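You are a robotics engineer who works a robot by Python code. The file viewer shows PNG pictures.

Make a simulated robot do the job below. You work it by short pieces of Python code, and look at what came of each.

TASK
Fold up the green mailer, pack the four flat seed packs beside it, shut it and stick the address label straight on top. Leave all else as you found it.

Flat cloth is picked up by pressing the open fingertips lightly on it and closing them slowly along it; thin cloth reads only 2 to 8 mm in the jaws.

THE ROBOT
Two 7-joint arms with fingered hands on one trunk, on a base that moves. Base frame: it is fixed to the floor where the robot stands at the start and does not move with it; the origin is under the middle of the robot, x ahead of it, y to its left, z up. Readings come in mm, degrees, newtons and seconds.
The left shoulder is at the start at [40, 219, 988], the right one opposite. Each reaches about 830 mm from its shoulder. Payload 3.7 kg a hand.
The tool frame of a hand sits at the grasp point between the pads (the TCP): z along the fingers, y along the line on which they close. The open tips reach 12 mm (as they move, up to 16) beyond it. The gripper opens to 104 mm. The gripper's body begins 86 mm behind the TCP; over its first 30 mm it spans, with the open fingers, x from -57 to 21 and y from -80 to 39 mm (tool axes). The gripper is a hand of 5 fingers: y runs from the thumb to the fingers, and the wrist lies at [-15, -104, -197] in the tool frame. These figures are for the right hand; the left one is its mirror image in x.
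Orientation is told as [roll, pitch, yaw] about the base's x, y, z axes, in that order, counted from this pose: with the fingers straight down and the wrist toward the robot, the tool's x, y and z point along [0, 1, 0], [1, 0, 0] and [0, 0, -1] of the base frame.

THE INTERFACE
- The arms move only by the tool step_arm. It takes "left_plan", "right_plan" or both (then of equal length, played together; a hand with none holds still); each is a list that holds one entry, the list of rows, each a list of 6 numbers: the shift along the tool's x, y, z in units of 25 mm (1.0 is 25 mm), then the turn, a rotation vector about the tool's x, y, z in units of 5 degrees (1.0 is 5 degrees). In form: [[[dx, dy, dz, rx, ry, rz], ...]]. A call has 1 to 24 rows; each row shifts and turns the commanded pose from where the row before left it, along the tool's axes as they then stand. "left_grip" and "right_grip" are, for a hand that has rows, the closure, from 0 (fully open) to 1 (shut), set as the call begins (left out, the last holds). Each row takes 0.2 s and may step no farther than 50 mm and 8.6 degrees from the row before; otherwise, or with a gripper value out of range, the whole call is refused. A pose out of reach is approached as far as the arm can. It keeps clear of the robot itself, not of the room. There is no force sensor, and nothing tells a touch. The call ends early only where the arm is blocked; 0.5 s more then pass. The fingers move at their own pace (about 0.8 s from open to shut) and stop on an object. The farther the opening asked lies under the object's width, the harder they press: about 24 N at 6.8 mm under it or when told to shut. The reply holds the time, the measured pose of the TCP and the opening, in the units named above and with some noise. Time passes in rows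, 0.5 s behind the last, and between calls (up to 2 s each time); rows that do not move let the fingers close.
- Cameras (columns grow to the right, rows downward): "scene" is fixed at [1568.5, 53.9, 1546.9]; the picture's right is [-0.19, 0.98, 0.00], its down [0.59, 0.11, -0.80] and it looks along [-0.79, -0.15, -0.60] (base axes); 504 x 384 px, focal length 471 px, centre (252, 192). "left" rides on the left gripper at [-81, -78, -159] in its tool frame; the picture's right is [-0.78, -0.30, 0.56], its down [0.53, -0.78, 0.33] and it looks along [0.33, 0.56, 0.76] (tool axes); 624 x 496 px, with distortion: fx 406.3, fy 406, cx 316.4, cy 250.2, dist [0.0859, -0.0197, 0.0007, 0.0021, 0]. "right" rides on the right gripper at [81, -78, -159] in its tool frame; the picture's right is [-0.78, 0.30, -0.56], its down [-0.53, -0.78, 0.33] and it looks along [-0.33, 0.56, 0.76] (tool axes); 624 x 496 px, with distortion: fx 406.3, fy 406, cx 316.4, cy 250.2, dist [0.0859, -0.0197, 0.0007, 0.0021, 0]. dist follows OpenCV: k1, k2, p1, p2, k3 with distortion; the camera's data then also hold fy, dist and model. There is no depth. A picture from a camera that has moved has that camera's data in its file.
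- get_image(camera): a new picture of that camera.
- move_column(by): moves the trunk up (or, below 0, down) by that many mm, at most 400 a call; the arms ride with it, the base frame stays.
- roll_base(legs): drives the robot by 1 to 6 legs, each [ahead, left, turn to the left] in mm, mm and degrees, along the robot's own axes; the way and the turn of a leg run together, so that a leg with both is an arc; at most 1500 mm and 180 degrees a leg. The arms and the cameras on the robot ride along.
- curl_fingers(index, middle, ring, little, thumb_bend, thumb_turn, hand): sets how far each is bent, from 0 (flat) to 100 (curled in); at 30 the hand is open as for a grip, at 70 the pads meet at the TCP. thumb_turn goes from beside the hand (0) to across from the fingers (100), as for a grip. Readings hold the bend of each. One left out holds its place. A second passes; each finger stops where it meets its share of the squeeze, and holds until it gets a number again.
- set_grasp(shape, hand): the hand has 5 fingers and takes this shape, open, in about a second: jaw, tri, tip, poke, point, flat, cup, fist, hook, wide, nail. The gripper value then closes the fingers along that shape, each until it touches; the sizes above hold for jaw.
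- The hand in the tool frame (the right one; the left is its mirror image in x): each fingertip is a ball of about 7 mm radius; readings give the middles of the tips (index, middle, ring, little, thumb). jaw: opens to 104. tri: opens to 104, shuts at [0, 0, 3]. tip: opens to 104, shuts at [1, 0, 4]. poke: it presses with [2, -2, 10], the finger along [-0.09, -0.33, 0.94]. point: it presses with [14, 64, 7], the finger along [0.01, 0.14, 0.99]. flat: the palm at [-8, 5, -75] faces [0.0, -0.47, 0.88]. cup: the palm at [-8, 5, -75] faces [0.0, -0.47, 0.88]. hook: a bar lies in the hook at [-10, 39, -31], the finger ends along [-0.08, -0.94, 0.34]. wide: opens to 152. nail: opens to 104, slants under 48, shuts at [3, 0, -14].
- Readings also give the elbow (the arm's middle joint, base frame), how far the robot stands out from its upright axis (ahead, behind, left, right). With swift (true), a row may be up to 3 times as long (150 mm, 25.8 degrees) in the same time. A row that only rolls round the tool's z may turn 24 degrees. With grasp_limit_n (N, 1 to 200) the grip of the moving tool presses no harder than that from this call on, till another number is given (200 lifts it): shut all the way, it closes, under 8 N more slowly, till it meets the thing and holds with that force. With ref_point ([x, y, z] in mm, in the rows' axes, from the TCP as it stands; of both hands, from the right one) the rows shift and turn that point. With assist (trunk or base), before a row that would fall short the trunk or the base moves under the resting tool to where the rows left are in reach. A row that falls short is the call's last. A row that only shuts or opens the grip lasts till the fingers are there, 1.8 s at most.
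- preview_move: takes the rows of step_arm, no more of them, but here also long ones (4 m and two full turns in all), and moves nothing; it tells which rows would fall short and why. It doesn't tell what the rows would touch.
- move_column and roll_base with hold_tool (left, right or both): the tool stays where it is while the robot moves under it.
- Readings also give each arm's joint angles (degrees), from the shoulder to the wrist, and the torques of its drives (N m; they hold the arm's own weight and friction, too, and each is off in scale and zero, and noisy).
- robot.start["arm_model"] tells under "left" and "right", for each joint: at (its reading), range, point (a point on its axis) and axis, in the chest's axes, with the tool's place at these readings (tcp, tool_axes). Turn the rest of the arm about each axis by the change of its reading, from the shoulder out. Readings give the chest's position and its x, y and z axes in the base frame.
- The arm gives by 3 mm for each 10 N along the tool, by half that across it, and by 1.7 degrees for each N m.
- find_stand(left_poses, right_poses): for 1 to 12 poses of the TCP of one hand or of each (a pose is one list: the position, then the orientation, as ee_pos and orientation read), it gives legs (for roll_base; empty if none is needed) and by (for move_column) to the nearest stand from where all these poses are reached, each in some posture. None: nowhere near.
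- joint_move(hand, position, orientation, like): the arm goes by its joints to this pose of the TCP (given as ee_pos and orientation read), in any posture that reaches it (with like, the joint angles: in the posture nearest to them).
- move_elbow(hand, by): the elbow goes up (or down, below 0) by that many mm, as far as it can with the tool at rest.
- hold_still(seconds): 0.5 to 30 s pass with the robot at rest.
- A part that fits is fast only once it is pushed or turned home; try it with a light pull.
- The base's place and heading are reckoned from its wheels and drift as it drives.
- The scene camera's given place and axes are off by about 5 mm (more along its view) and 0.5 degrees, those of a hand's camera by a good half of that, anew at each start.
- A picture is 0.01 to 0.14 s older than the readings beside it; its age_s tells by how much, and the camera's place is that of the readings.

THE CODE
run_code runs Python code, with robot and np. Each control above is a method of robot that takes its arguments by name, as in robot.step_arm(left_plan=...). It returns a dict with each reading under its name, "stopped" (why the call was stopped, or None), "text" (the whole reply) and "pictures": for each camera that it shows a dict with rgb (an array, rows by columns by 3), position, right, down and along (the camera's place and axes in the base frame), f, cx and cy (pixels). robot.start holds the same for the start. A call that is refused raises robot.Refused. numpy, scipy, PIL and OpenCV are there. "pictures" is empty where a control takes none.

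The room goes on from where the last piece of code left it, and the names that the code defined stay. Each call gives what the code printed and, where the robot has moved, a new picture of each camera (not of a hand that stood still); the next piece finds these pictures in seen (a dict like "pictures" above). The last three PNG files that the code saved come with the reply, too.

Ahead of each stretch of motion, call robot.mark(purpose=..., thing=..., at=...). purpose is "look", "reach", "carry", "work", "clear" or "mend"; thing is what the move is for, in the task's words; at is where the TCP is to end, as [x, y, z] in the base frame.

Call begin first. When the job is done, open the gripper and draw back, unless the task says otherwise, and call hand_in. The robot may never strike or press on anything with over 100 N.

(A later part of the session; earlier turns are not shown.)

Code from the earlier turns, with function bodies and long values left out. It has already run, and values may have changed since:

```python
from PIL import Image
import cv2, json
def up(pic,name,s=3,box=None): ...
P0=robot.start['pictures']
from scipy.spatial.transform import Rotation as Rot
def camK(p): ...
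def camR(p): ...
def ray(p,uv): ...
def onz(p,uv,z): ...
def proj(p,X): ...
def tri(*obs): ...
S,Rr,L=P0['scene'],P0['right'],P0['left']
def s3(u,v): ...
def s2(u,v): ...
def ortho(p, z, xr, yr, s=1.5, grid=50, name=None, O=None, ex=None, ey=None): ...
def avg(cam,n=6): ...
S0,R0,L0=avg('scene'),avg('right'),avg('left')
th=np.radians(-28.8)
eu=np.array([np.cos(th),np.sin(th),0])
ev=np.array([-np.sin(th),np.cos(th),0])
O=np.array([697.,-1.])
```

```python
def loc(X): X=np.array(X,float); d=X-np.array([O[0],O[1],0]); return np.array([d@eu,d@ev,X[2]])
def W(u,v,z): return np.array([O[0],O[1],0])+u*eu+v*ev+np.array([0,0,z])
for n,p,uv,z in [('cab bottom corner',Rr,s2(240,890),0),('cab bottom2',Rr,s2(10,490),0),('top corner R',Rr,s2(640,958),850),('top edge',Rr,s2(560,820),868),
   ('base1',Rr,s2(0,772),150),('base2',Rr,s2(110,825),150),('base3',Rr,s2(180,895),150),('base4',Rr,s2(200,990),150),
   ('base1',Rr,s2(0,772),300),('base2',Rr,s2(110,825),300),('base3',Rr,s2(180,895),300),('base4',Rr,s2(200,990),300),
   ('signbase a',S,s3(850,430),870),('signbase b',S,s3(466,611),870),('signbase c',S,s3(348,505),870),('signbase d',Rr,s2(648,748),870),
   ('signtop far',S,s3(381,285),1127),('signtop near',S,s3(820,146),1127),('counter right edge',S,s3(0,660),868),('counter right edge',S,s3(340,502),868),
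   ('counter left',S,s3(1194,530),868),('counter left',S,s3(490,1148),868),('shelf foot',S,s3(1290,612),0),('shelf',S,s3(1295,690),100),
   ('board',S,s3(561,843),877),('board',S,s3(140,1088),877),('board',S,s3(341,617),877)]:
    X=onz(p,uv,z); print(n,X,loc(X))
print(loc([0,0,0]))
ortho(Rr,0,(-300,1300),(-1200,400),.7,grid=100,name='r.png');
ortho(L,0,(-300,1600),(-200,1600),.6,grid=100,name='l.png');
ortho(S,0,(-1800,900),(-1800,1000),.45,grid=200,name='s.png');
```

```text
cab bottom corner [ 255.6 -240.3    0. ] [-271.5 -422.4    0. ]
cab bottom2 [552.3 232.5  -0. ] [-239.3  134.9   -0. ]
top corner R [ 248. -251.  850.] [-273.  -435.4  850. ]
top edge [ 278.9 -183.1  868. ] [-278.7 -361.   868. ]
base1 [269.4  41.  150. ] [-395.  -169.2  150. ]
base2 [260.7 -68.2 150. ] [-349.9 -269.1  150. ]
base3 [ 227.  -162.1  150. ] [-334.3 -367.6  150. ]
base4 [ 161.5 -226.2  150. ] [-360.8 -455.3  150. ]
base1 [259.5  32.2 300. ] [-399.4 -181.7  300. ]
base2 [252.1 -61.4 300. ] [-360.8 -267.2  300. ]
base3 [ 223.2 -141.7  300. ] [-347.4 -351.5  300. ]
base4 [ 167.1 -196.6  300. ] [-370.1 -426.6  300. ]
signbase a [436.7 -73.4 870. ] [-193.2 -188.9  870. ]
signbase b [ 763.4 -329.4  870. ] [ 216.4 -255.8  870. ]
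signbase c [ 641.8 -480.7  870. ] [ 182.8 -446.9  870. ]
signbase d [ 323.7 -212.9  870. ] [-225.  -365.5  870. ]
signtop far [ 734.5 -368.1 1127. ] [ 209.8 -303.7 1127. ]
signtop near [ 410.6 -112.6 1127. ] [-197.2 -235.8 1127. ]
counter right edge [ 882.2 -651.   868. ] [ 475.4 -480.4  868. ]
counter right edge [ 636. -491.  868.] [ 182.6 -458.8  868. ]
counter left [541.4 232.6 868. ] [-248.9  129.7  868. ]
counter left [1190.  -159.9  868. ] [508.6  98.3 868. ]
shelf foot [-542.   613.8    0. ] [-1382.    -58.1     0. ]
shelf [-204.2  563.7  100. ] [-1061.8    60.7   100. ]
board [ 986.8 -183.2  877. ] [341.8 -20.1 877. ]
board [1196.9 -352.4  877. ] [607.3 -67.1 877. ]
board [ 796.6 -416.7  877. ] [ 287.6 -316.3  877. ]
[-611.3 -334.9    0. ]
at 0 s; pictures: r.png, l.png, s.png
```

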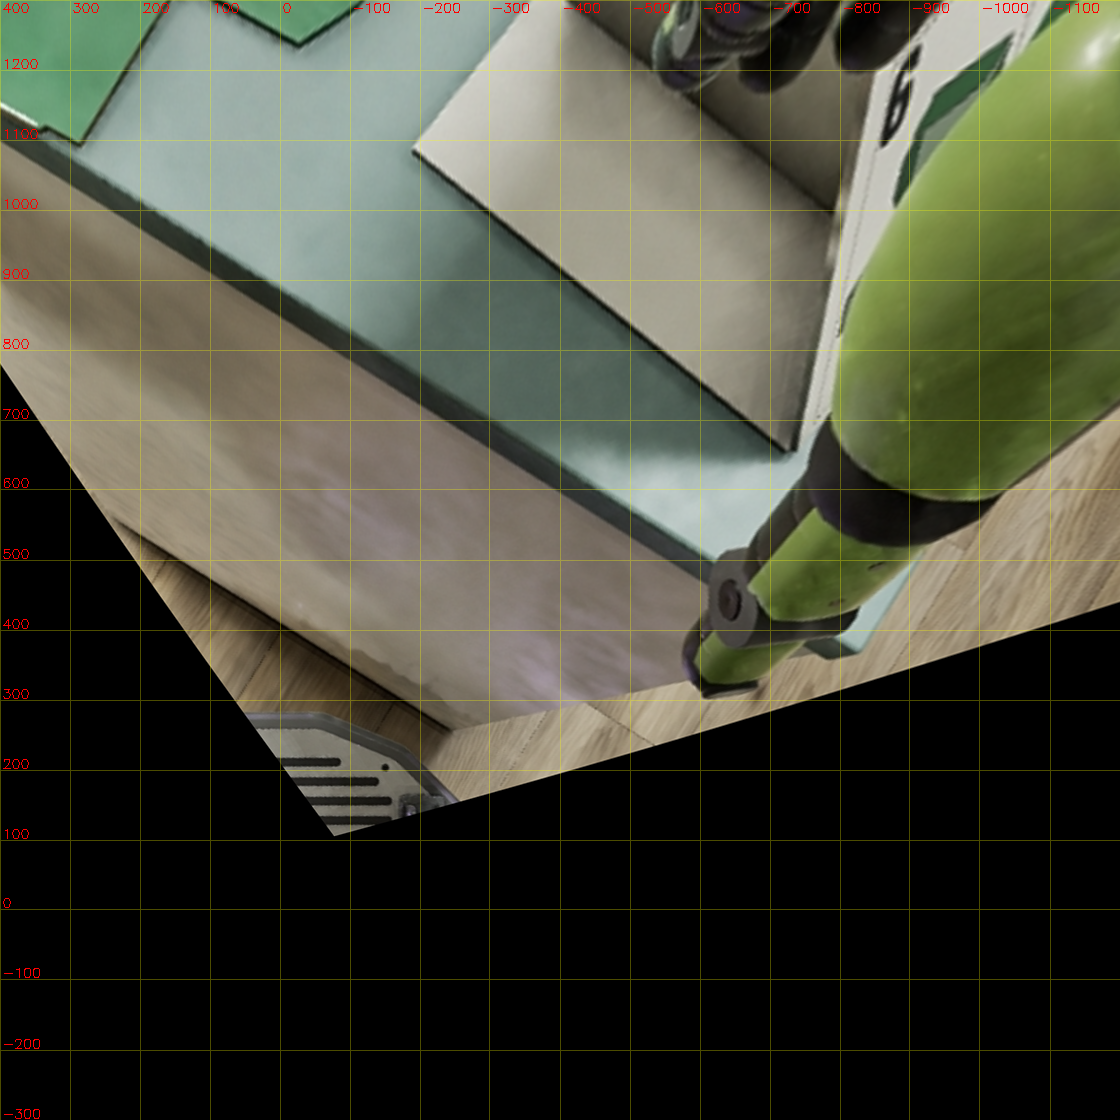

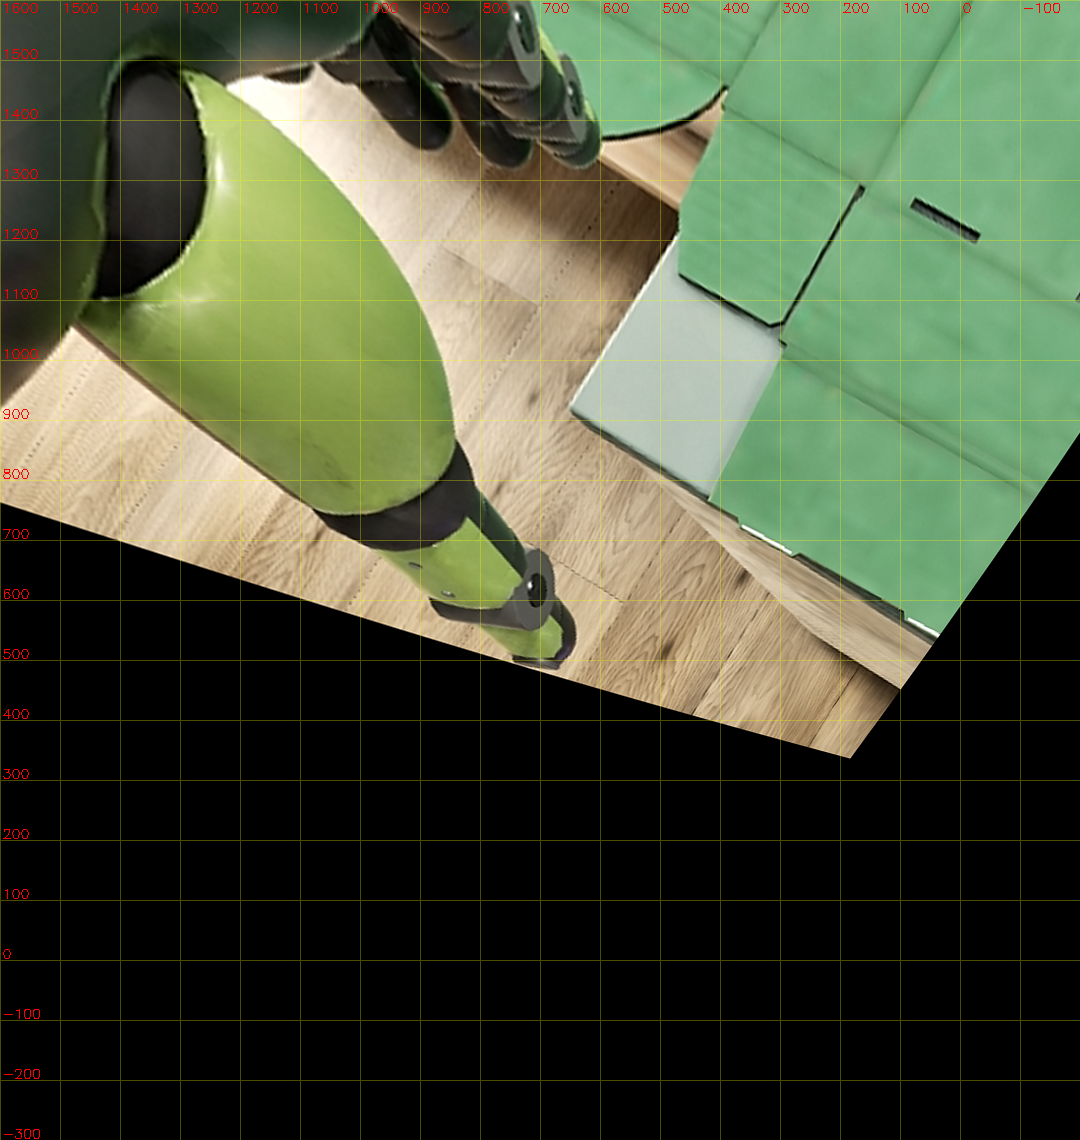

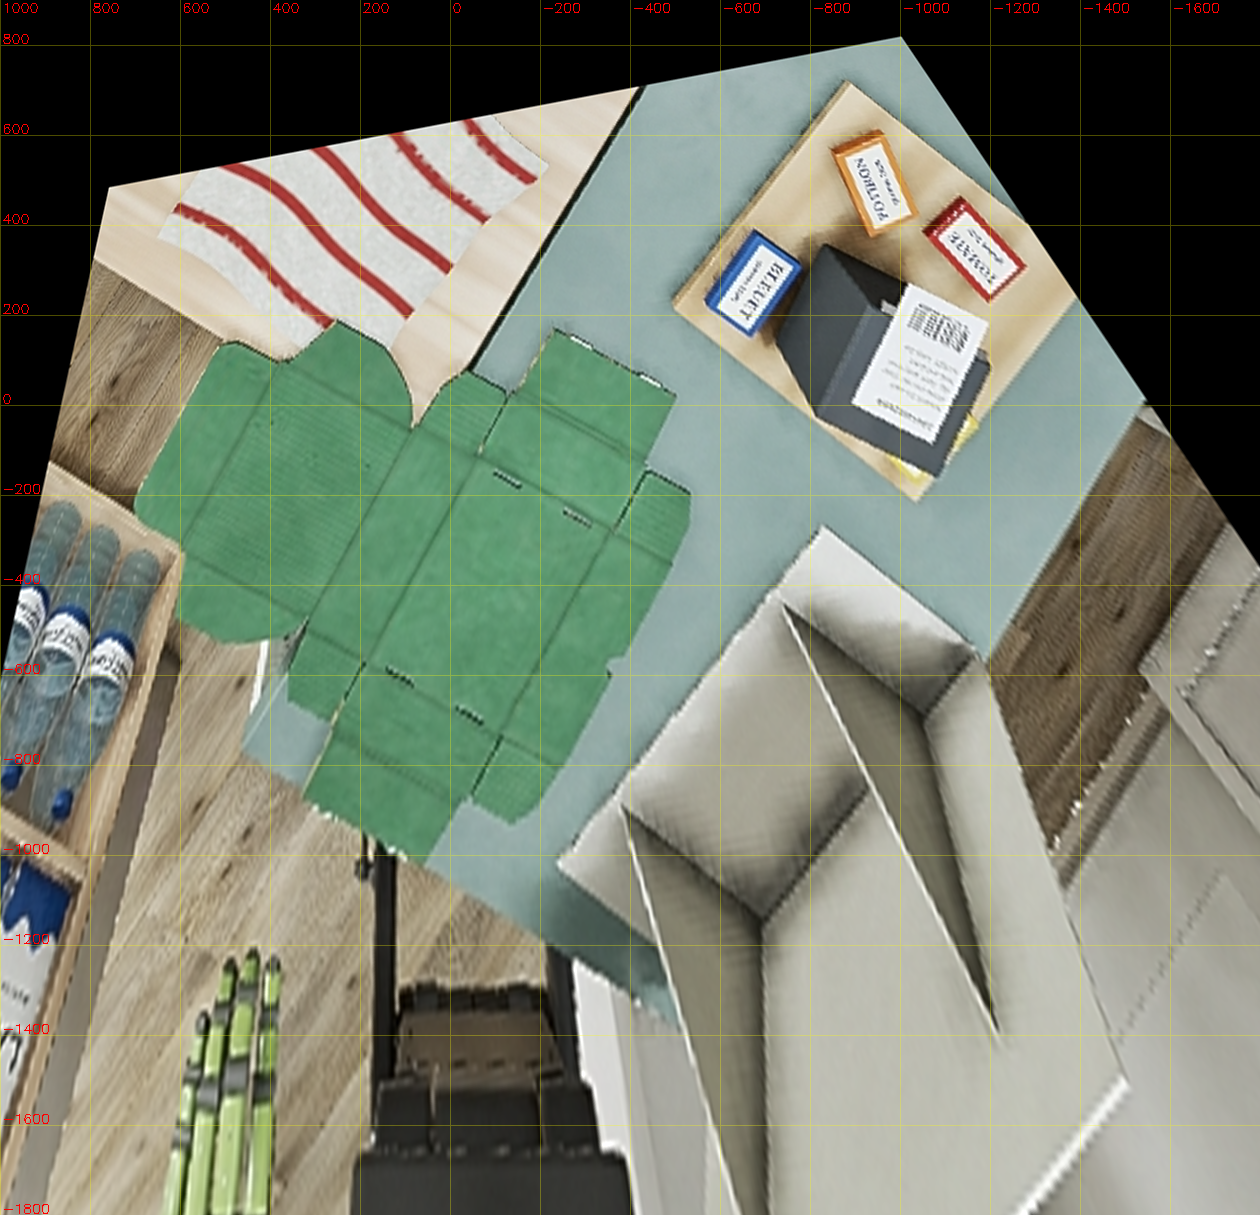

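```python
for n,p,uv,z in [('far edge',Rr,s2(1020,0),868),('far edge',Rr,s2(1050,45),868),('far edge',Rr,s2(1195,305),868),('far corner',Rr,s2(1215,338),868),('right edge',Rr,s2(1095,452),868),
  ('blue',S,s3(432,850),890),('orange',S,s3(183,938),890),('red',S,s3(96,838),890),('yellow',S,s3(335,635),890),('yellow',S,s3(222,670),890),
  ('printer foot',S,s3(303,876),877),('printer foot',S,s3(434,780),877)]:
    X=onz(p,uv,z); print(n,X,loc(X))
for n,a,b in [('tuck crease far',(S,s3(1166,860)),(L,s2(530,113))),('dust tip',(S,s3(1083,897)),(L,s2(600,0))),('spot',(S,s3(1118,737)),(L,s2(692,95))),('cloth corner',(S,s3(1400,1057)),(L,s2(384,137)))]:
    X,e=tri(a,b); print(n,loc(X),e)
up(S0,'s.png',7,(0,190,200,375))
up(R0,'r.png',5,(400,0,624,300))
print(robot.preview_move(right_plan=[[[0,1,0,0,0,0]]]))
```

```text
far edge [1391. -404.  868.] [802.3 -18.8 868. ]
far edge [1370.  -465.9  868. ] [813.7 -83.2 868. ]
far edge [1155.8 -762.9  868. ] [ 769.1 -446.6  868. ]
far corner [1130.8 -802.   868. ] [ 766. -493.  868.]
right edge [ 769.9 -565.   868. ] [ 335.6 -459.1  868. ]
blue [1018.6 -255.2  890. ] [404.3 -67.8 890. ]
orange [1109.7 -372.   890. ] [ 540.4 -126.2  890. ]
red [1048.4 -464.6  890. ] [ 531.2 -237.   890. ]
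yellow [ 832.5 -402.9  890. ] [ 312.4 -287.   890. ]
yellow [ 884.8 -465.5  890. ] [ 388.3 -316.6  890. ]
printer foot [1042.8 -331.8  877. ] [ 462.4 -123.2  877. ]
printer foot [ 948.9 -282.8  877. ] [ 356.5 -125.6  877. ]
tuck crease far [ 97.3 282.2 866.3] [4.5, 4.5]
dust tip [163.1 248.5 865.3] [5.1, 5.1]
spot [ 37.5 182.8 872.6] [24.0, 24.0]
cloth corner [146.8 445.2 863.6] [1.2, 1.2]
{'stopped': None, 'text': 'every row is in reach\nright fingertips at the last pose, as now bent (base frame): [[359.0, -97.0, 1030.0], [360.0, -114.0, 1029.0], [360.0, -131.0, 1033.0], [358.0, -146.0, 1052.0], [242.0, -103.0, 1032.0]]', 'every row is in reach': '', 'right fingertips at the last pose, as now bent (base frame)': [[359.0, -97.0, 1030.0], [360.0, -114.0, 1029.0], [360.0, -131.0, 1033.0], [358.0, -146.0, 1052.0], [242.0, -103.0, 1032.0]], 'pictures': {}}
at 0 s; pictures: scene, s.png, r.png
```

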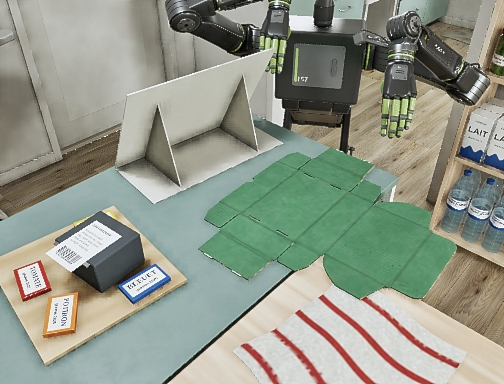

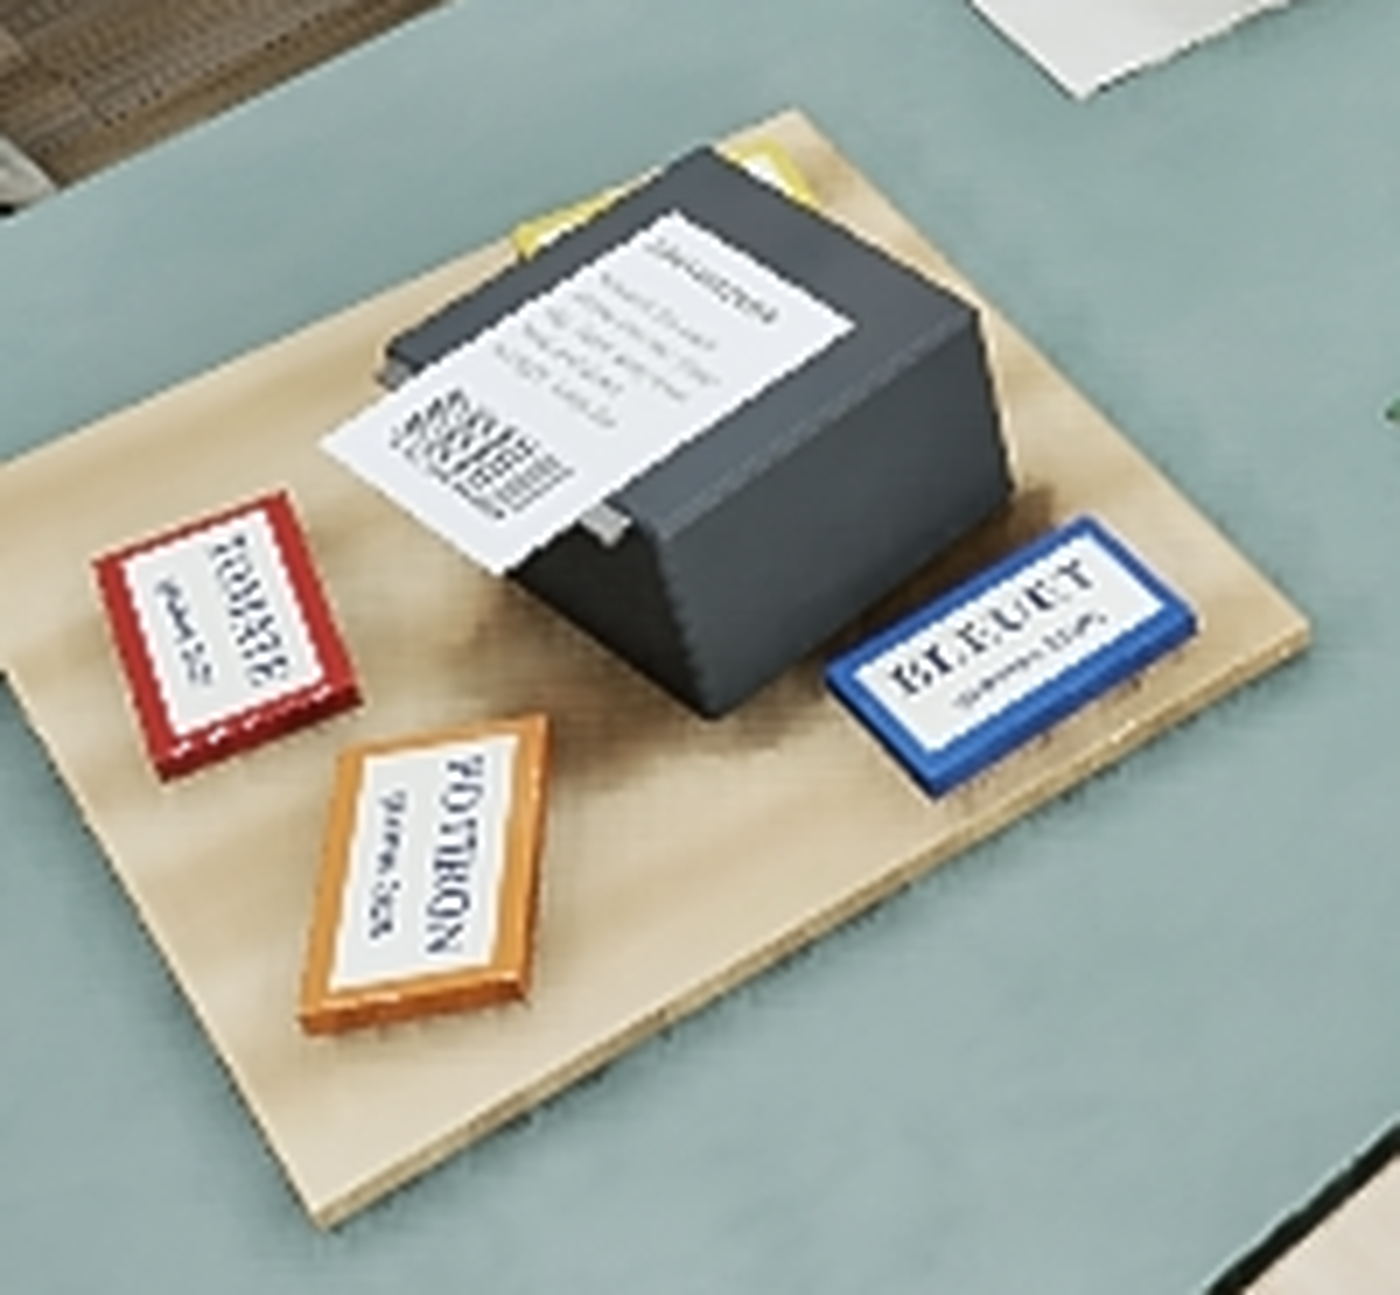

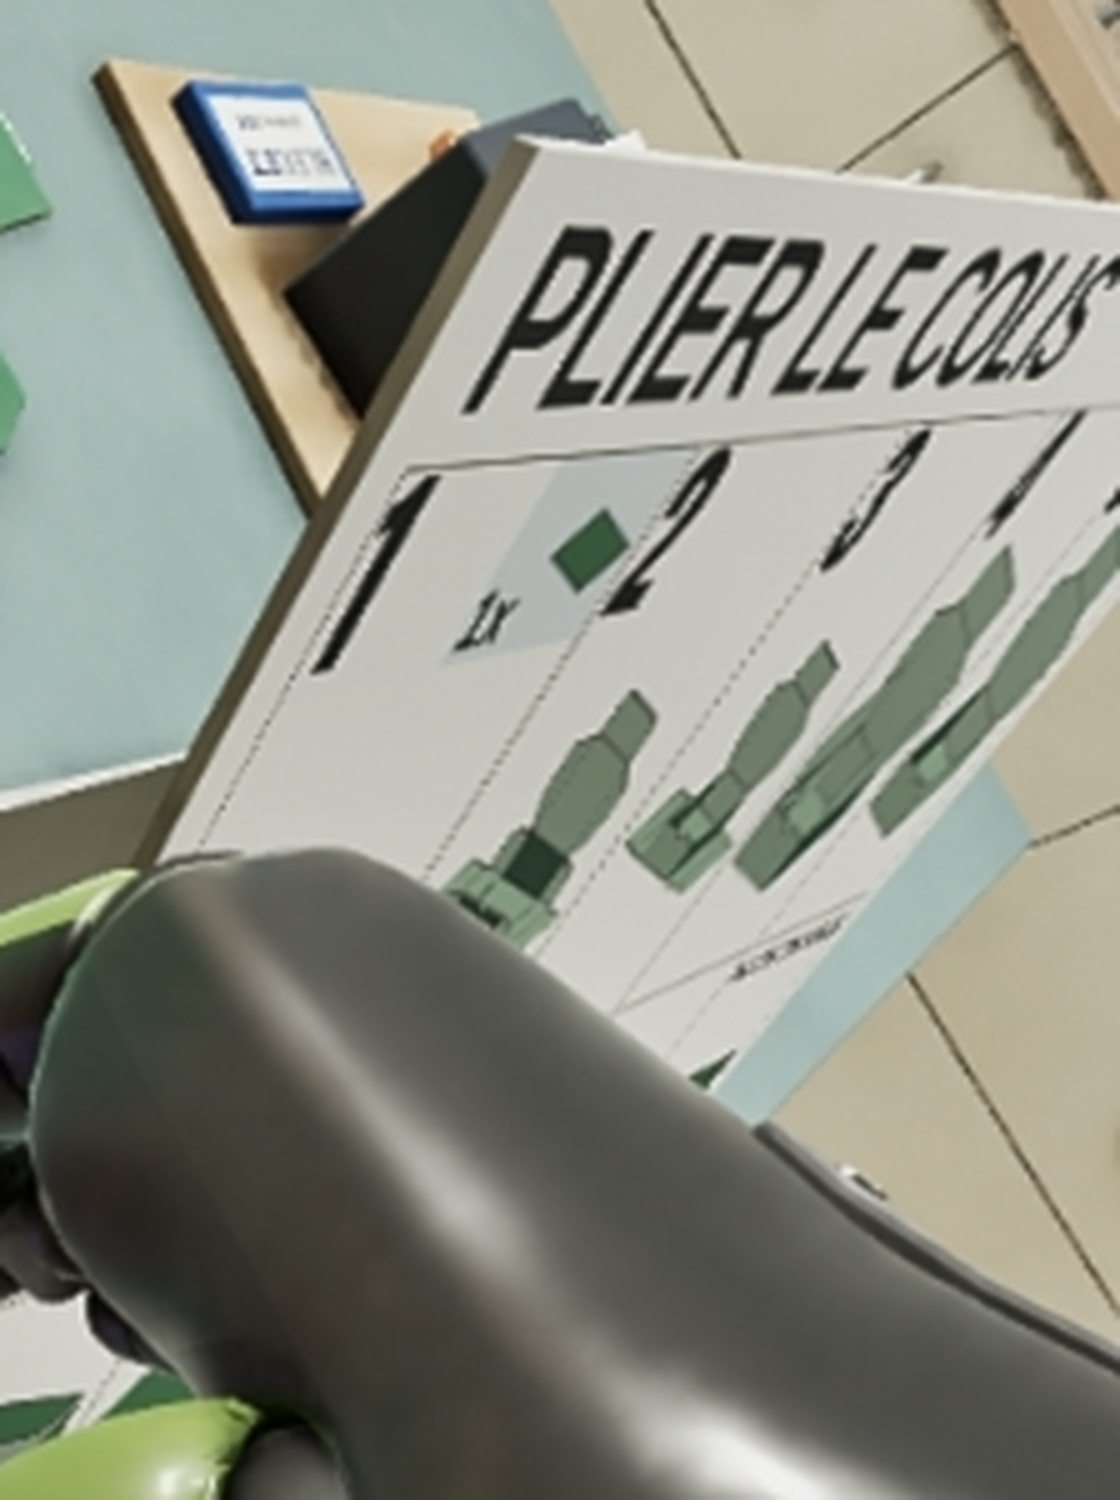

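```python
up(S0,'s.png',5,(330,0,504,330))
up(S0,'r.png',10,(350,10,450,150))
for z in (0,50,100,200,300):
    print(z,[loc(onz(S,s3(*uv),z)) for uv in [(1295,695),(1512,805),(1290,612)]])
```

```text
0 [array([-1174.1,    37.6,     0. ]), array([-1141.9,   389.5,     0. ]), array([-1382. ,   -58.1,     0. ])]
50 [array([-1112.3,    51.5,    50. ]), array([-1081.2,   392. ,    50. ]), array([-1313.5,   -41.1,    50. ])]
100 [array([-1050.5,    65.4,   100. ]), array([-1020.4,   394.6,   100. ]), array([-1245. ,   -24.1,   100. ])]
200 [array([-927. ,   93.2,  200. ]), array([-899. ,  399.6,  200. ]), array([-1108. ,     9.9,   200. ])]
300 [array([-803.4,  121.1,  300. ]), array([-777.5,  404.7,  300. ]), array([-971. ,   43.9,  300. ])]
at 0 s; pictures: s.png, r.png
```

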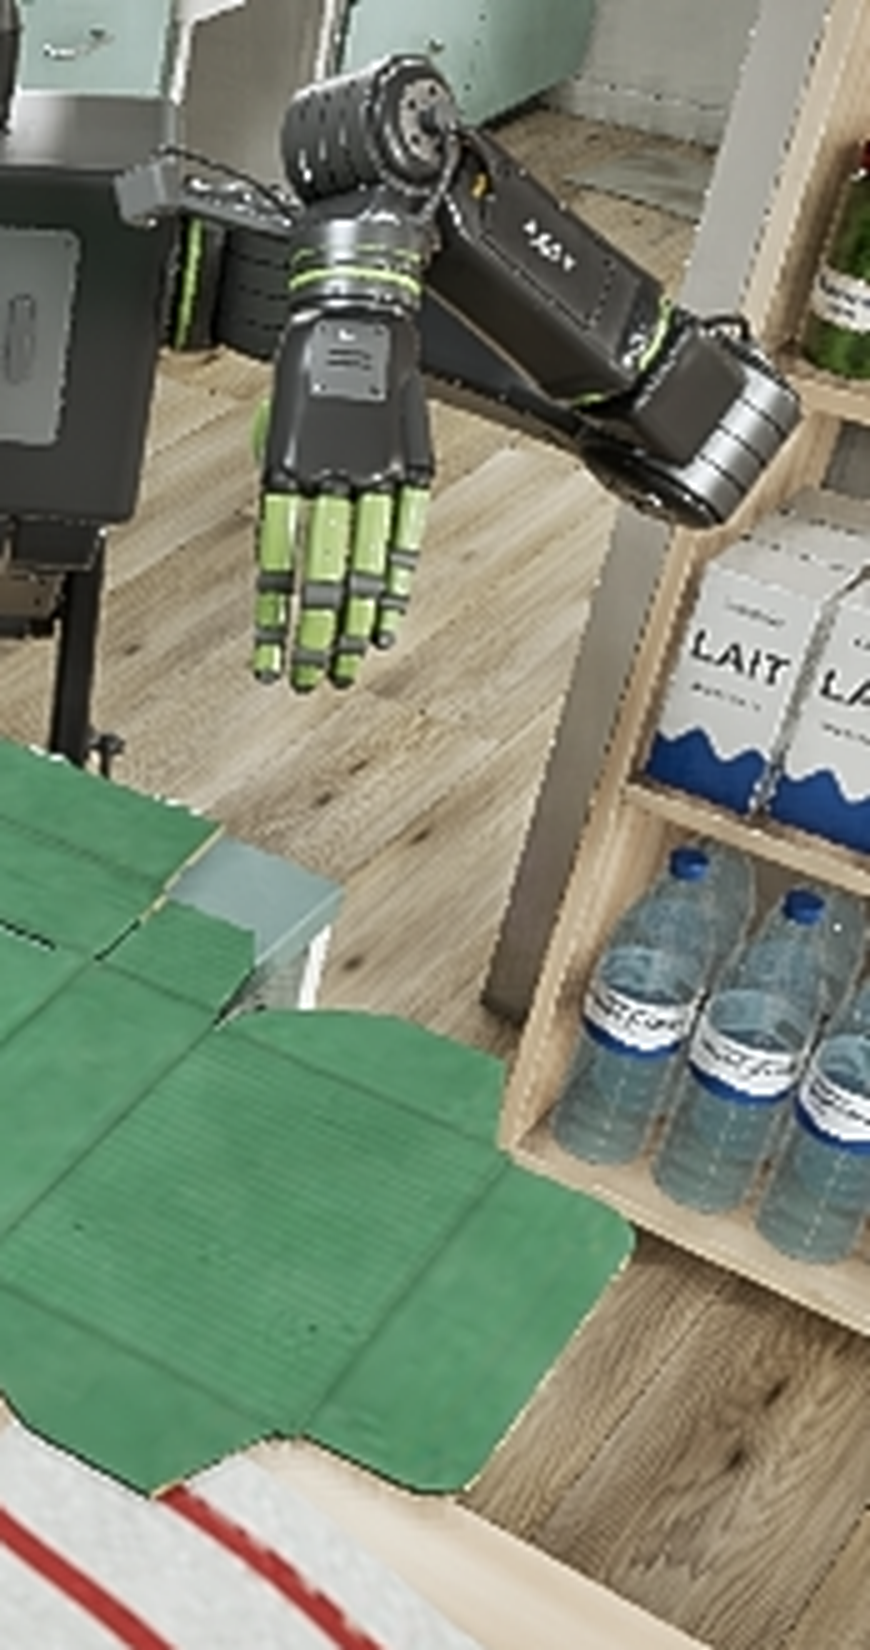

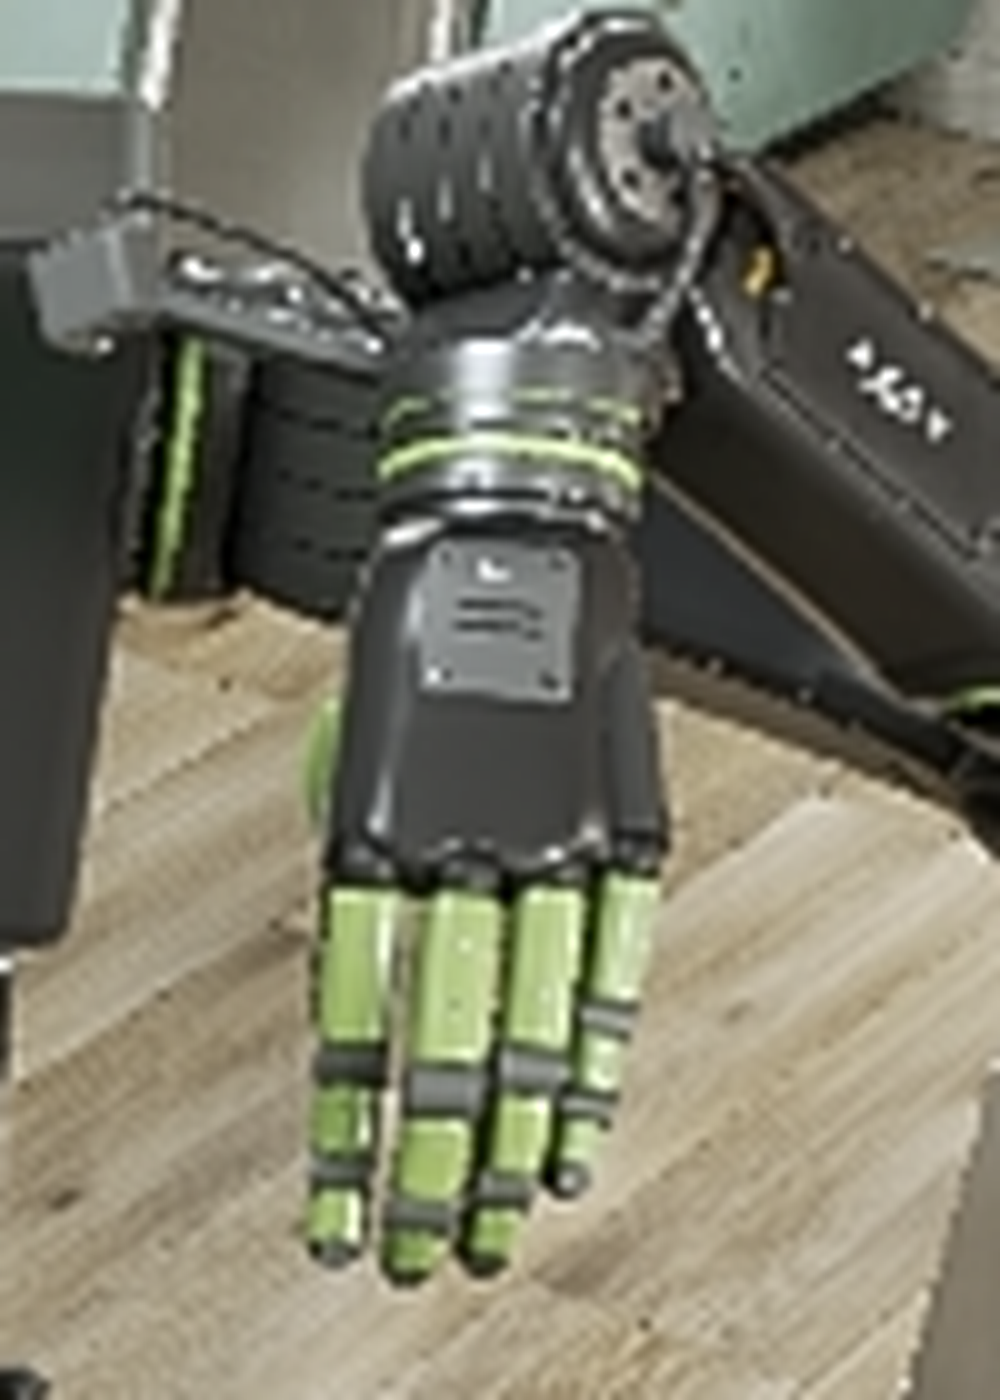

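```python
AM=robot.start['arm_model']
Rdef=np.array([[0,1,0],[1,0,0],[0,0,-1.]])  # columns: tool x,y,z in base
def R_from_rpy(o): return Rot.from_euler('xyz',o,degrees=True).as_matrix()@Rdef
def rpy_from_R(R): return Rot.from_matrix(R@Rdef.T).as_euler('xyz',degrees=True)
def Rz(a): return Rot.from_euler('z',a,degrees=True).as_matrix()
def Ry(a): return Rot.from_euler('y',a,degrees=True).as_matrix()
def Rx(a): return Rot.from_euler('x',a,degrees=True).as_matrix()
def ori(yaw,pitch=0,roll=0): return Rz(yaw)@Ry(pitch)@Rx(roll)@Rdef   # pitch<0: fingers tilt forward/up
def fk(h,q):
    m=AM[h]; R=np.eye(3); t=np.zeros(3); pts=[];axs=[]
    for i in range(7):
        a=np.array(m['axis'][i]);a=a/np.linalg.norm(a);p=np.array(m['point'][i])
        pts.append(R@p+t); axs.append(R@a)
        Ri=Rot.from_rotvec(a*np.radians(q[i]-m['at'][i])).as_matrix()
        t=R@(p-Ri@p)+t; R=R@Ri
    return R@np.array(m['tcp'])+t, R@np.array(m['tool_axes']).T, np.array(pts), np.array(axs)
def ik(h,p,R,q0,it=60,lim=True):
    q=np.array(q0,float); rg=np.array(AM[h]['range'])
    for _ in range(it):
        P,Rm,pts,axs=fk(h,q); e=np.r_[p-P,200*Rot.from_matrix(R@Rm.T).as_rotvec()]
        if np.linalg.norm(e)<.3: break
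        J=np.vstack([np.cross(axs,P-pts).T,200*axs.T])
        w=np.ones(7)
        dq=np.degrees(J.T@np.linalg.solve(J@J.T+100*np.eye(6),e))
        if lim:
            hit=((q<=rg[:,0]+1)&(dq<0))|((q>=rg[:,1]-1)&(dq>0))
            if hit.any():
                J2=J*(~hit); dq=np.degrees(J2.T@np.linalg.solve(J2@J2.T+100*np.eye(6),e))
        q+=dq*min(1,15/np.abs(dq).max())
        if lim: q=np.clip(q,rg[:,0]+1,rg[:,1]-1)
    return q,np.linalg.norm(e)
r=robot.start
for h in('left','right'):
    P,Rm,pts,axs=fk(h,r[h+'_joint angles']); print(P,Rm.round(2),pts)
print(robot.preview_move(left_plan=[[[0,0,0,0,0,-18]]]))
print(robot.find_stand(left_poses=[[700,0,880,0,0,-60]],right_poses=[[500,-100,880,0,0,30]]))
```

```text
[496.8 190.8   2.5] [[-0.  1.  0.]
 [ 1.  0. -0.]
 [-0.  0. -1.]] [[ 39.  150.3   0.7]
 [ 39.  218.8   0.7]
 [110.8 281.1   3.1]
 [288.6 414.4  21. ]
 [333.4 354.3  80.7]
 [392.1 205.8 199.7]
 [425.3 205.8 155.8]]
[ 275.  -103.2   45.9] [[ 0.  1.  0.]
 [ 1. -0. -0.]
 [-0.  0. -1.]] [[  39.  -151.     0.6]
 [  39.  -219.5    0.6]
 [ 102.3 -274.5   45.5]
 [ 252.9 -388.5  163.9]
 [ 234.7 -301.7  200.2]
 [ 170.5 -118.1  243.1]
 [ 203.6 -118.1  199.2]]
{'stopped': None, 'text': 'every row is in reach\nleft fingertips at the last pose, as now bent (base frame): [[504.0, 249.0, 986.0], [487.0, 250.0, 985.0], [470.0, 251.0, 989.0], [455.0, 248.0, 1008.0], [498.0, 132.0, 987.0]]', 'every row is in reach': '', 'left fingertips at the last pose, as now bent (base frame)': [[504.0, 249.0, 986.0], [487.0, 250.0, 985.0], [470.0, 251.0, 989.0], [455.0, 248.0, 1008.0], [498.0, 132.0, 987.0]], 'pictures': {}}
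{'stopped': None, 'text': 'legs: [[75.0, 75.0, 0.0], [0.0, 0.0, -30.0]]\nby: 0.0', 'legs': [[75.0, 75.0, 0.0], [0.0, 0.0, -30.0]], 'by': 0.0, 'pictures': {}}
at 0 s; pictures: scene
```

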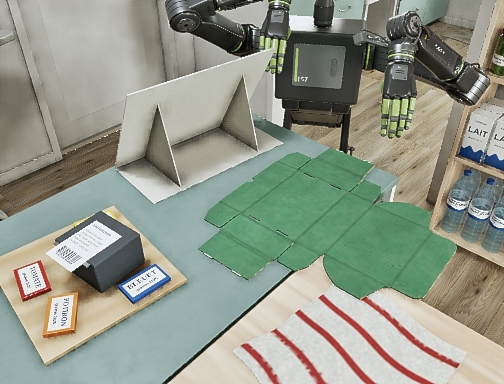

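```python
def fkq(h,q):
    m=AM[h]
    if '_a' not in m:
        m['_a']=np.array([np.array(a)/np.linalg.norm(a) for a in m['axis']]); m['_p']=np.array(m['point'],float)
        m['_K']=np.array([[[0,-a[2],a[1]],[a[2],0,-a[0]],[-a[1],a[0],0]] for a in m['_a']]); m['_K2']=m['_K']@m['_K']
    R=np.eye(3); t=np.zeros(3); pts=np.zeros((7,3));axs=np.zeros((7,3)); d=np.radians(np.array(q)-m['at'])
    for i in range(7):
        p=m['_p'][i]; pts[i]=R@p+t; axs[i]=R@m['_a'][i]
        Ri=np.eye(3)+np.sin(d[i])*m['_K'][i]+(1-np.cos(d[i]))*m['_K2'][i]
        t=R@(p-Ri@p)+t; R=R@Ri
    return R@np.array(m['tcp'])+t, R@np.array(m['tool_axes']).T, pts, axs
fk=fkq
def family(h,p,R,q0=None,step=6):
    """self-motion family through q0's branch (chest frame)"""
    rg=np.array(AM[h]['range']); sg=1 if h=='left' else -1
    seeds=[q0] if q0 is not None else []
    seeds+=[AM[h]['at'],[30,30,-20,90,20*sg,-50*sg,20*sg],[60,50,-60,80,60*sg,-60*sg,0],[0,20,0,100,0,-30*sg,0]]
    for s in seeds:
        q,e=ik(h,p,R,s,100)
        if e<1: break
    else: return []
    out=[q]
    for sgn in (1,-1):
        qq=q.copy(); prev=None
        for k in range(40):
            P,Rm,pts,axs=fk(h,qq); J=np.vstack([np.cross(axs,P-pts).T,200*axs.T]); n=np.linalg.svd(J)[2][-1]
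            if prev is None: n=n*sgn*np.sign(n[2])
            elif n@prev<0: n=-n
            prev=n; qq,e=ik(h,p,R,qq+n*step,10,lim=False)
            if e>1 or (qq<rg[:,0]).any() or (qq>rg[:,1]).any(): break
            out.append(qq) if sgn>0 else out.insert(0,qq)
    return out
SIGN=np.array([[-197,-236,1127],[210,-304,1127],[183,-440,870],[-225,-365,870.]])
gs=np.array([[a,b] for a in np.linspace(0,1,20) for b in np.linspace(0,1,14)])
SIGNP=SIGN[0]+gs[:,:1]*(SIGN[1]-SIGN[0])+gs[:,1:]*(SIGN[3]-SIGN[0])
def segd(P,a,b):
    t=np.clip((P-a)@(b-a)/((b-a)@(b-a)),0,1); return np.linalg.norm(P-a-t[:,None]*(b-a),axis=1).min()
def evalpose(h,rob,box,pt,off,yaw,pitch,roll=0):
    ur,vr,hr,zs=rob; uc,vc,ph=box
    R=Rz(ph)@ori(yaw,pitch,roll); off=np.array(off,float)*([1,1,1] if h=='right' else [-1,1,1])
    P=np.array([uc,vc,868])+Rz(ph)@np.array(pt,float)-R@off
    c=np.array([ur,vr,zs]); F=family(h,Rz(-hr)@(P-c),Rz(-hr)@R)
    if not F: return 'unreachable'
    rg=np.array(AM[h]['range']); res=[]
    for q in F:
        pts=fk(h,q)[2]@Rz(hr).T+c
        res.append((min(np.minimum(q-rg[:,0],rg[:,1]-q)),min(segd(SIGNP,pts[3],pts[5]),segd(SIGNP,pts[5],P)),pts[3],q))
    b=max(res,key=lambda x:x[0])
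    return 'n=%d margin %.0f sign %.0f (%.0f..%.0f) elbow %s q %s'%(len(F),b[0],b[1],min(x[1] for x in res),max(x[1] for x in res),b[2].round(),b[3].round())
ST=(12,106,-19); WI=(-10,83,-13)
def scen(rob,box):
    print('==',rob,box)
    print('L0',evalpose('left',rob,(0,0,0),(30,25,13),(0,0,0),-30,0))
    for n,h,pt,off,y,p in [('L1','left',(30,25,13),(0,0,0),-30,0),('L2','left',(-85,120,-10),ST,-30,-35),('L3','left',(-85,55,50),ST,-45,10),
      ('L4','left',(-245,0,-20),WI,0,0),('L4b','left',(-190,45,-20),WI,-40,0),('L5','left',(-115,0,135),WI,0,0),('L6','left',(-112,0,25),(0,0,0),0,0),
      ('R1','right',(-95,-130,-12),ST,50,0),('R2','right',(-95,-55,50),ST,60,15),('R3','right',(-100,-25,35),ST,10,15),('R4','right',(30,20,10),ST,85,30)]:
        print(n,evalpose(h,rob,box,pt,off,y,p))
scen((-670,-100,0,1200),(-150,25,-30))
scen((-660,-200,15,1200),(-165,15,-20))
```

```text
== (-670, -100, 0, 1200) (-150, 25, -30)
L0 n=63 margin 35 sign 347 (287..347) elbow [-334.  173. 1102.] q [ 70.  13. -63.  37.  68. -51. -13.]
L1 n=52 margin 62 sign 355 (326..355) elbow [-384.  302. 1121.] q [ 71.  39. -83.  79.  93. -48. -27.]
L2 n=38 margin 41 sign 583 (496..583) elbow [-538.  325.  977.] q [  18.   41.  -10.   53.  119.  -74. -102.]
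L3 n=37 margin 52 sign 501 (501..501) elbow [-484.  400. 1182.] q [ 83.  66. -94.  91. 110. -63. -56.]
L4 n=47 margin 2 sign 555 (555..555) elbow [-647.  436. 1217.] q [ 39.  98. -96. 142.   1. -27.  64.]
L4b n=48 margin 36 sign 565 (565..565) elbow [-586.  433. 1181.] q [  73.   85. -105.  108.  118.  -39.  -71.]
L5 unreachable
L6 n=51 margin 20 sign 386 (386..386) elbow [-451.  380. 1220.] q [ 100.   58. -126.  124.   43.  -39.   60.]
R1 n=18 margin 12 sign 155 (154..221) elbow [-314. -301. 1207.] q [  94.   -1. -134.  132. -152.   79.  -46.]
R2 n=33 margin 27 sign 187 (149..244) elbow [-328. -322. 1297.] q [ 109.    4. -118.  117. -109.   56.  -89.]
R3 n=13 margin 6 sign 156 (148..195) elbow [-350. -205. 1107.] q [  71.  -17.  -89.   88. -127.  108.  -59.]
R4 n=38 margin 23 sign 63 (61..132) elbow [-316. -302. 1162.] q [ 83.   0. -91.  58.  84. -79.   3.]
== (-660, -200, 15, 1200) (-165, 15, -20)
L0 unreachable
L1 n=48 margin 53 sign 344 (311..344) elbow [-450.  230. 1129.] q [ 75.  30. -88.  71.  99. -47. -32.]
L2 n=49 margin 41 sign 566 (461..566) elbow [-594.  242.  989.] q [  29.   38.  -23.   45.  123.  -74. -104.]
L3 n=36 margin 51 sign 483 (482..483) elbow [-561.  316. 1182.] q [ 85.  57. -96.  85. 111. -64. -59.]
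L4 n=53 margin 4 sign 522 (522..522) elbow [-756.  330. 1191.] q [  56.   92. -105.  140.   18.  -29.   48.]
L4b n=45 margin 40 sign 540 (540..540) elbow [-671.  338. 1172.] q [  76.   76. -106.  104.  118.  -41.  -70.]
L5 n=39 margin 5 sign 373 (373..373) elbow [-643.  334. 1243.] q [ 115.   70. -121.  139.   65.  -49.   42.]
L6 n=50 margin 25 sign 362 (362..362) elbow [-539.  307. 1208.] q [  94.   52. -118.  119.   48.  -39.   53.]
R1 n=16 margin 10 sign 125 (125..173) elbow [-258. -321. 1203.] q [  93.    3. -135.  134. -153.   81.  -44.]
R2 n=35 margin 24 sign 161 (114..210) elbow [-272. -346. 1308.] q [ 112.    7. -121.  120. -110.   55.  -84.]
R3 n=16 margin 10 sign 105 (104..218) elbow [-302. -239. 1131.] q [  77.  -13.  -93.   91. -120.  104.  -53.]
R4 n=40 margin 31 sign 26 (19..115) elbow [-256. -343. 1156.] q [ 82.   8. -88.  64.  82. -80.   7.]
at 0 s; pictures: none, as the robot has not moved
```

```python
from scipy.interpolate import PchipInterpolator, CubicSpline
from scipy.spatial.transform import Slerp
last={'r':robot.start}; cmd={}
def meas(h,r=None):
    r=r or last['r']; return np.array(r[h+'_ee_pos'],float),R_from_rpy(r[h+'_orientation'])
def sync(*hs):
    for h in hs or('left','right'): cmd[h]=meas(h)
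def upd(r):
    last['r']={**last['r'],**{k:v for k,v in r.items() if k!='pictures'}}; 
    if r.get('stopped'): print('STOPPED:',r['stopped'])
    return r
def tips(h): 
    P,R=meas(h); return P+np.array(last['r'][h+'_fingertips'])@R.T
def rep(*hs):
    r=last['r']
    for h in hs or('left','right'):
        P,R=meas(h); e=P-cmd[h][0]; a=np.degrees(Rot.from_matrix(R@cmd[h][1].T).as_rotvec())
        print(h,'P',P,'err',e,a,'gap',r[h+'_finger_gap'],'bend',r[h+'_bend'],'\n   q',r[h+'_joint angles'],'elbow',r[h+'_elbow'])
    print('t',r['time_s'],'chest',r['chest position'],'base',r['robot x, y, heading'])
def dense(start,wps,v,w):
    Ps=[start[0]]+[np.array(p,float) for p,_ in wps]; Rs=[start[1]]
    for _,R in wps: Rs.append(Rs[-1] if R is None else R)
    vs=np.broadcast_to(v,len(wps))
    ds=[max(np.linalg.norm(Ps[i+1]-Ps[i])/vs[i],np.degrees(Rot.from_matrix(Rs[i+1]@Rs[i].T).magnitude())/w,1e-3) for i in range(len(wps))]
    s=np.r_[0,np.cumsum(ds)]
    return s,PchipInterpolator(s,np.array(Ps)),Slerp(s,Rot.from_matrix(Rs))
def sample(d,n,ease=True):
    s,fp,fr=d; t=np.arange(1,n+1)/n
    if ease and n>=4:
        vv=np.minimum(1,np.minimum(np.arange(n)+1.0,n-np.arange(n))/2.0); t=np.cumsum(vv)/vv.sum()
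    t=np.clip(t*s[-1],0,s[-1]); return [(fp(x),fr(x).as_matrix()) for x in t]
def torows(start,poses):
    rows=[];P,R=start
    for p,r in poses:
        rows.append(list(np.r_[R.T@(p-P)/25,np.degrees(Rot.from_matrix(R.T@r).as_rotvec())/5])); P,R=p,r
    return rows
def plan(v=35,w=7,n=None,**kw):
    ds={h:dense(cmd[h],kw[h],v[h] if isinstance(v,dict) else v,w) for h in('left','right') if kw.get(h)}
    n=n or int(np.ceil(max(d[0][-1] for d in ds.values())))+1
    while True:
        po={h:sample(d,n) for h,d in ds.items()}; ro={h:torows(cmd[h],po[h]) for h in po}
        if all(np.linalg.norm(x[:3])<1.95 and np.linalg.norm(x[3:])<1.68 for h in ro for x in ro[h]): return po,ro
        n+=1
def preview(**kw):
    po,ro=plan(**kw); n=len(next(iter(ro.values())))
    if n>24:
        idx=np.unique(np.linspace(0,n-1,24).round().astype(int)); ro={h:torows(cmd[h],[po[h][i] for i in idx]) for h in po}
    print('rows',n,robot.preview_move(**{h+'_plan':[ro[h]] for h in ro})['text'].split('\n')[0:3])
def go(lg=None,rg=None,extra={},hold=0,**kw):
    po,ro=plan(**kw)
    for h in ro: ro[h]+=[[0.]*6]*hold; po[h]+=[po[h][-1]]*hold
    n=len(next(iter(ro.values()))); k=int(np.ceil(n/24)); b=np.linspace(0,n,k+1).round().astype(int)
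    for i in range(k):
        a={h+'_plan':[[[float(x) for x in row] for row in ro[h][b[i]:b[i+1]]]] for h in ro}
        if i==0:
            if lg is not None: a['left_grip']=lg
            if rg is not None: a['right_grip']=rg
        r=upd(robot.step_arm(**a,**extra))
        if r.get('stopped'): print(r['text']); sync(*ro); return r
        for h in ro: cmd[h]=po[h][b[i+1]-1]
    return r
robot.mark(purpose='reach',thing='green mailer',at=[497,192,989])
r=upd(robot.move_column(by=215,hold_tool='both')); print(r['text']); sync()
```

```text
time_s: 1.8
left_ee_pos: [500.6, 192.7, 986.9]
left_orientation: [-0.2, 0.1, 0.0]
left_finger_gap: 103.3
left_shape: jaw
left_bend: [30.0, 30.0, 30.0, 30.0, 30.0, 97.0]
left_fingertips: [[-5.9, 57.2, 3.5], [11.0, 58.7, 3.2], [28.0, 60.0, -0.1], [42.6, 57.5, -19.4], [0.0, -59.2, 2.0]]
left_joint angles: [82.2, 45.1, -55.1, 111.9, 62.0, -100.5, 54.6]
left_joint torques: [9.92, 0.68, 9.1, 0.49, -0.63, 0.39, 0.06]
left_elbow: [276.4, 431.1, 1041.1]
right_ee_pos: [276.9, -102.3, 1032.3]
right_orientation: [0.0, 0.0, 0.0]
right_finger_gap: 103.5
right_shape: jaw
right_bend: [30.0, 30.0, 30.0, 30.0, 30.0, 97.0]
right_fingertips: [[6.5, 58.5, 3.2], [-10.0, 58.7, 4.1], [-28.2, 59.1, -0.2], [-42.4, 57.0, -19.3], [0.1, -59.4, 2.5]]
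right_joint angles: [118.6, 36.2, -66.7, 142.0, -79.5, 106.5, -74.0]
right_joint torques: [9.31, -1.81, 4.11, -4.56, -0.61, 0.31, -0.29]
right_elbow: [272.3, -393.1, 1191.8]
right hand out of reach, approached as far as the arm can: row 1
trunk travel left (down, up): [-302.0, 170.0]
robot x, y, heading: [-0.2, 1.2, -0.1]
stands out: [575.0, 399.0, 509.0, 463.0]
chest position: [1.7, 0.7, 1061.1]
chest axes: [[1.0, 0.0, -0.0013], [0.0, 1.0, -0.0004], [0.0013, 0.0004, 1.0]]
at 2 s; pictures: scene
```

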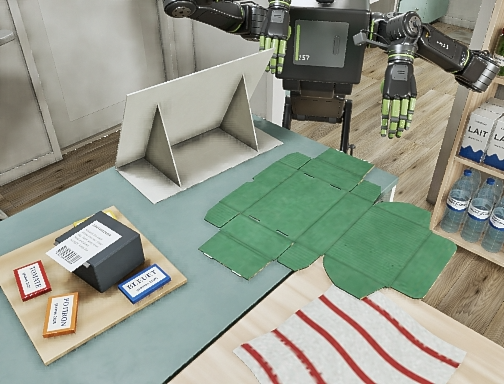

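```python
r=upd(robot.move_column(by=135,hold_tool='left')); print(r['text']); sync()
```

```text
time_s: 4.6
left_ee_pos: [500.7, 192.6, 986.6]
left_orientation: [-0.2, 0.1, 0.0]
left_finger_gap: 103.3
left_shape: jaw
left_bend: [30.0, 30.0, 30.0, 30.0, 30.0, 97.0]
left_fingertips: [[-5.9, 57.2, 3.5], [11.0, 58.7, 3.2], [28.0, 60.0, -0.1], [42.6, 57.5, -19.4], [0.0, -59.2, 2.0]]
left_joint angles: [65.3, 49.6, -62.5, 117.0, 47.2, -85.7, 59.3]
left_joint torques: [9.44, 2.47, 10.07, 1.64, -0.63, 0.32, 0.11]
left_elbow: [243.6, 450.0, 1118.5]
right_ee_pos: [277.7, -102.7, 1167.3]
right_orientation: [0.0, 0.1, 0.0]
right_finger_gap: 103.5
right_shape: jaw
right_bend: [30.0, 30.0, 30.0, 30.0, 30.0, 97.0]
right_fingertips: [[6.5, 58.5, 3.2], [-10.0, 58.7, 4.1], [-28.2, 59.1, -0.2], [-42.4, 57.0, -19.3], [0.1, -59.4, 2.5]]
right_joint angles: [118.3, 36.4, -67.0, 142.8, -79.8, 106.3, -73.5]
right_joint torques: [9.3, -1.71, 4.52, -4.7, -0.59, 0.35, -0.26]
right_elbow: [269.4, -393.2, 1331.7]
trunk travel left (down, up): [-437.0, 35.0]
robot x, y, heading: [-0.2, 1.2, -0.1]
stands out: [575.0, 316.0, 523.0, 464.0]
chest position: [2.6, 1.6, 1199.8]
chest axes: [[1.0, 0.0, -0.002], [0.0, 1.0, -0.0004], [0.002, 0.0004, 1.0]]
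at 5 s; pictures: scene, right
```

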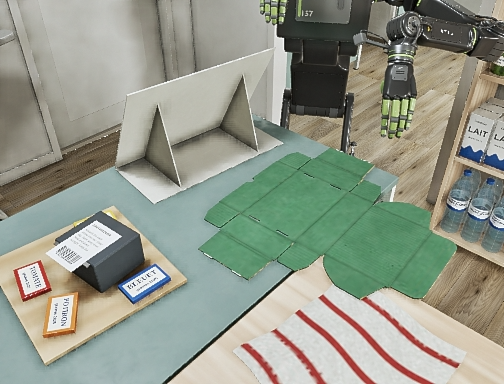

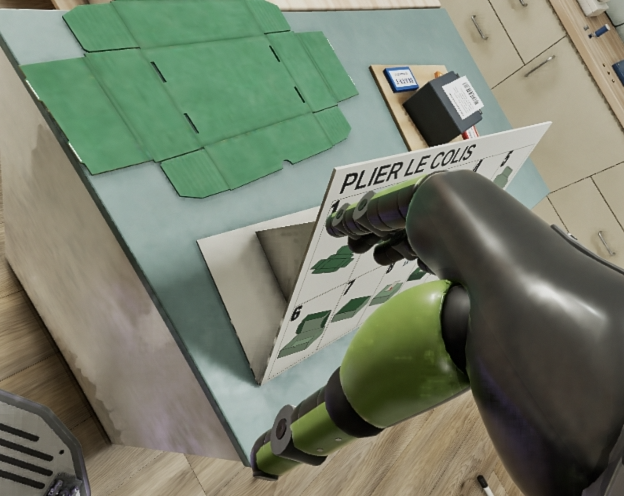

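```python
R1=avg('right')
up(R1,'r.png',2.4)
def planeview(p,P0_,ea,eb,ar,br,s,name=None):
    H=int((br[1]-br[0])*s);Wd=int((ar[1]-ar[0])*s)
    A,B=np.meshgrid(ar[0]+(np.arange(Wd)+.5)/s,br[1]-(np.arange(H)+.5)/s)
    uv=proj(p,P0_+A.reshape(-1,1)*ea+B.reshape(-1,1)*eb)
    im=cv2.remap(p['rgb'],uv[:,0].reshape(H,Wd).astype(np.float32),uv[:,1].reshape(H,Wd).astype(np.float32),cv2.INTER_CUBIC)
    if name: Image.fromarray(im).save(name)
    return im
a,e=tri((R1,(334,168)),(R0,s2(1013,57)),(S0,s3(820,146))); print(loc(a),e)
b,e=tri((R1,(551,122)),(S0,s3(381,285))); print(loc(b),e)
c=onz(R1,(261,384),870); print(loc(c))
ea=(b-a)/np.linalg.norm(b-a); eb=a-c; eb-=ea*(eb@ea); hh=np.linalg.norm(eb); eb/=hh; print(hh)
planeview(R1,a,ea,eb,(-10,430),(-hh-10,10),2.2,'s.png');
planeview(R0,a,ea,eb,(-10,430),(-hh-10,10),2.2,'l.png');
```

```text
[-193.2 -223.5 1126.5] [4.9, 3.6, 8.5]
[ 214.2 -295.4 1129.4] [1.9, 1.9]
[-221.2 -367.   870. ]
295.2470118925234
at 5 s; pictures: r.png, s.png, l.png
```

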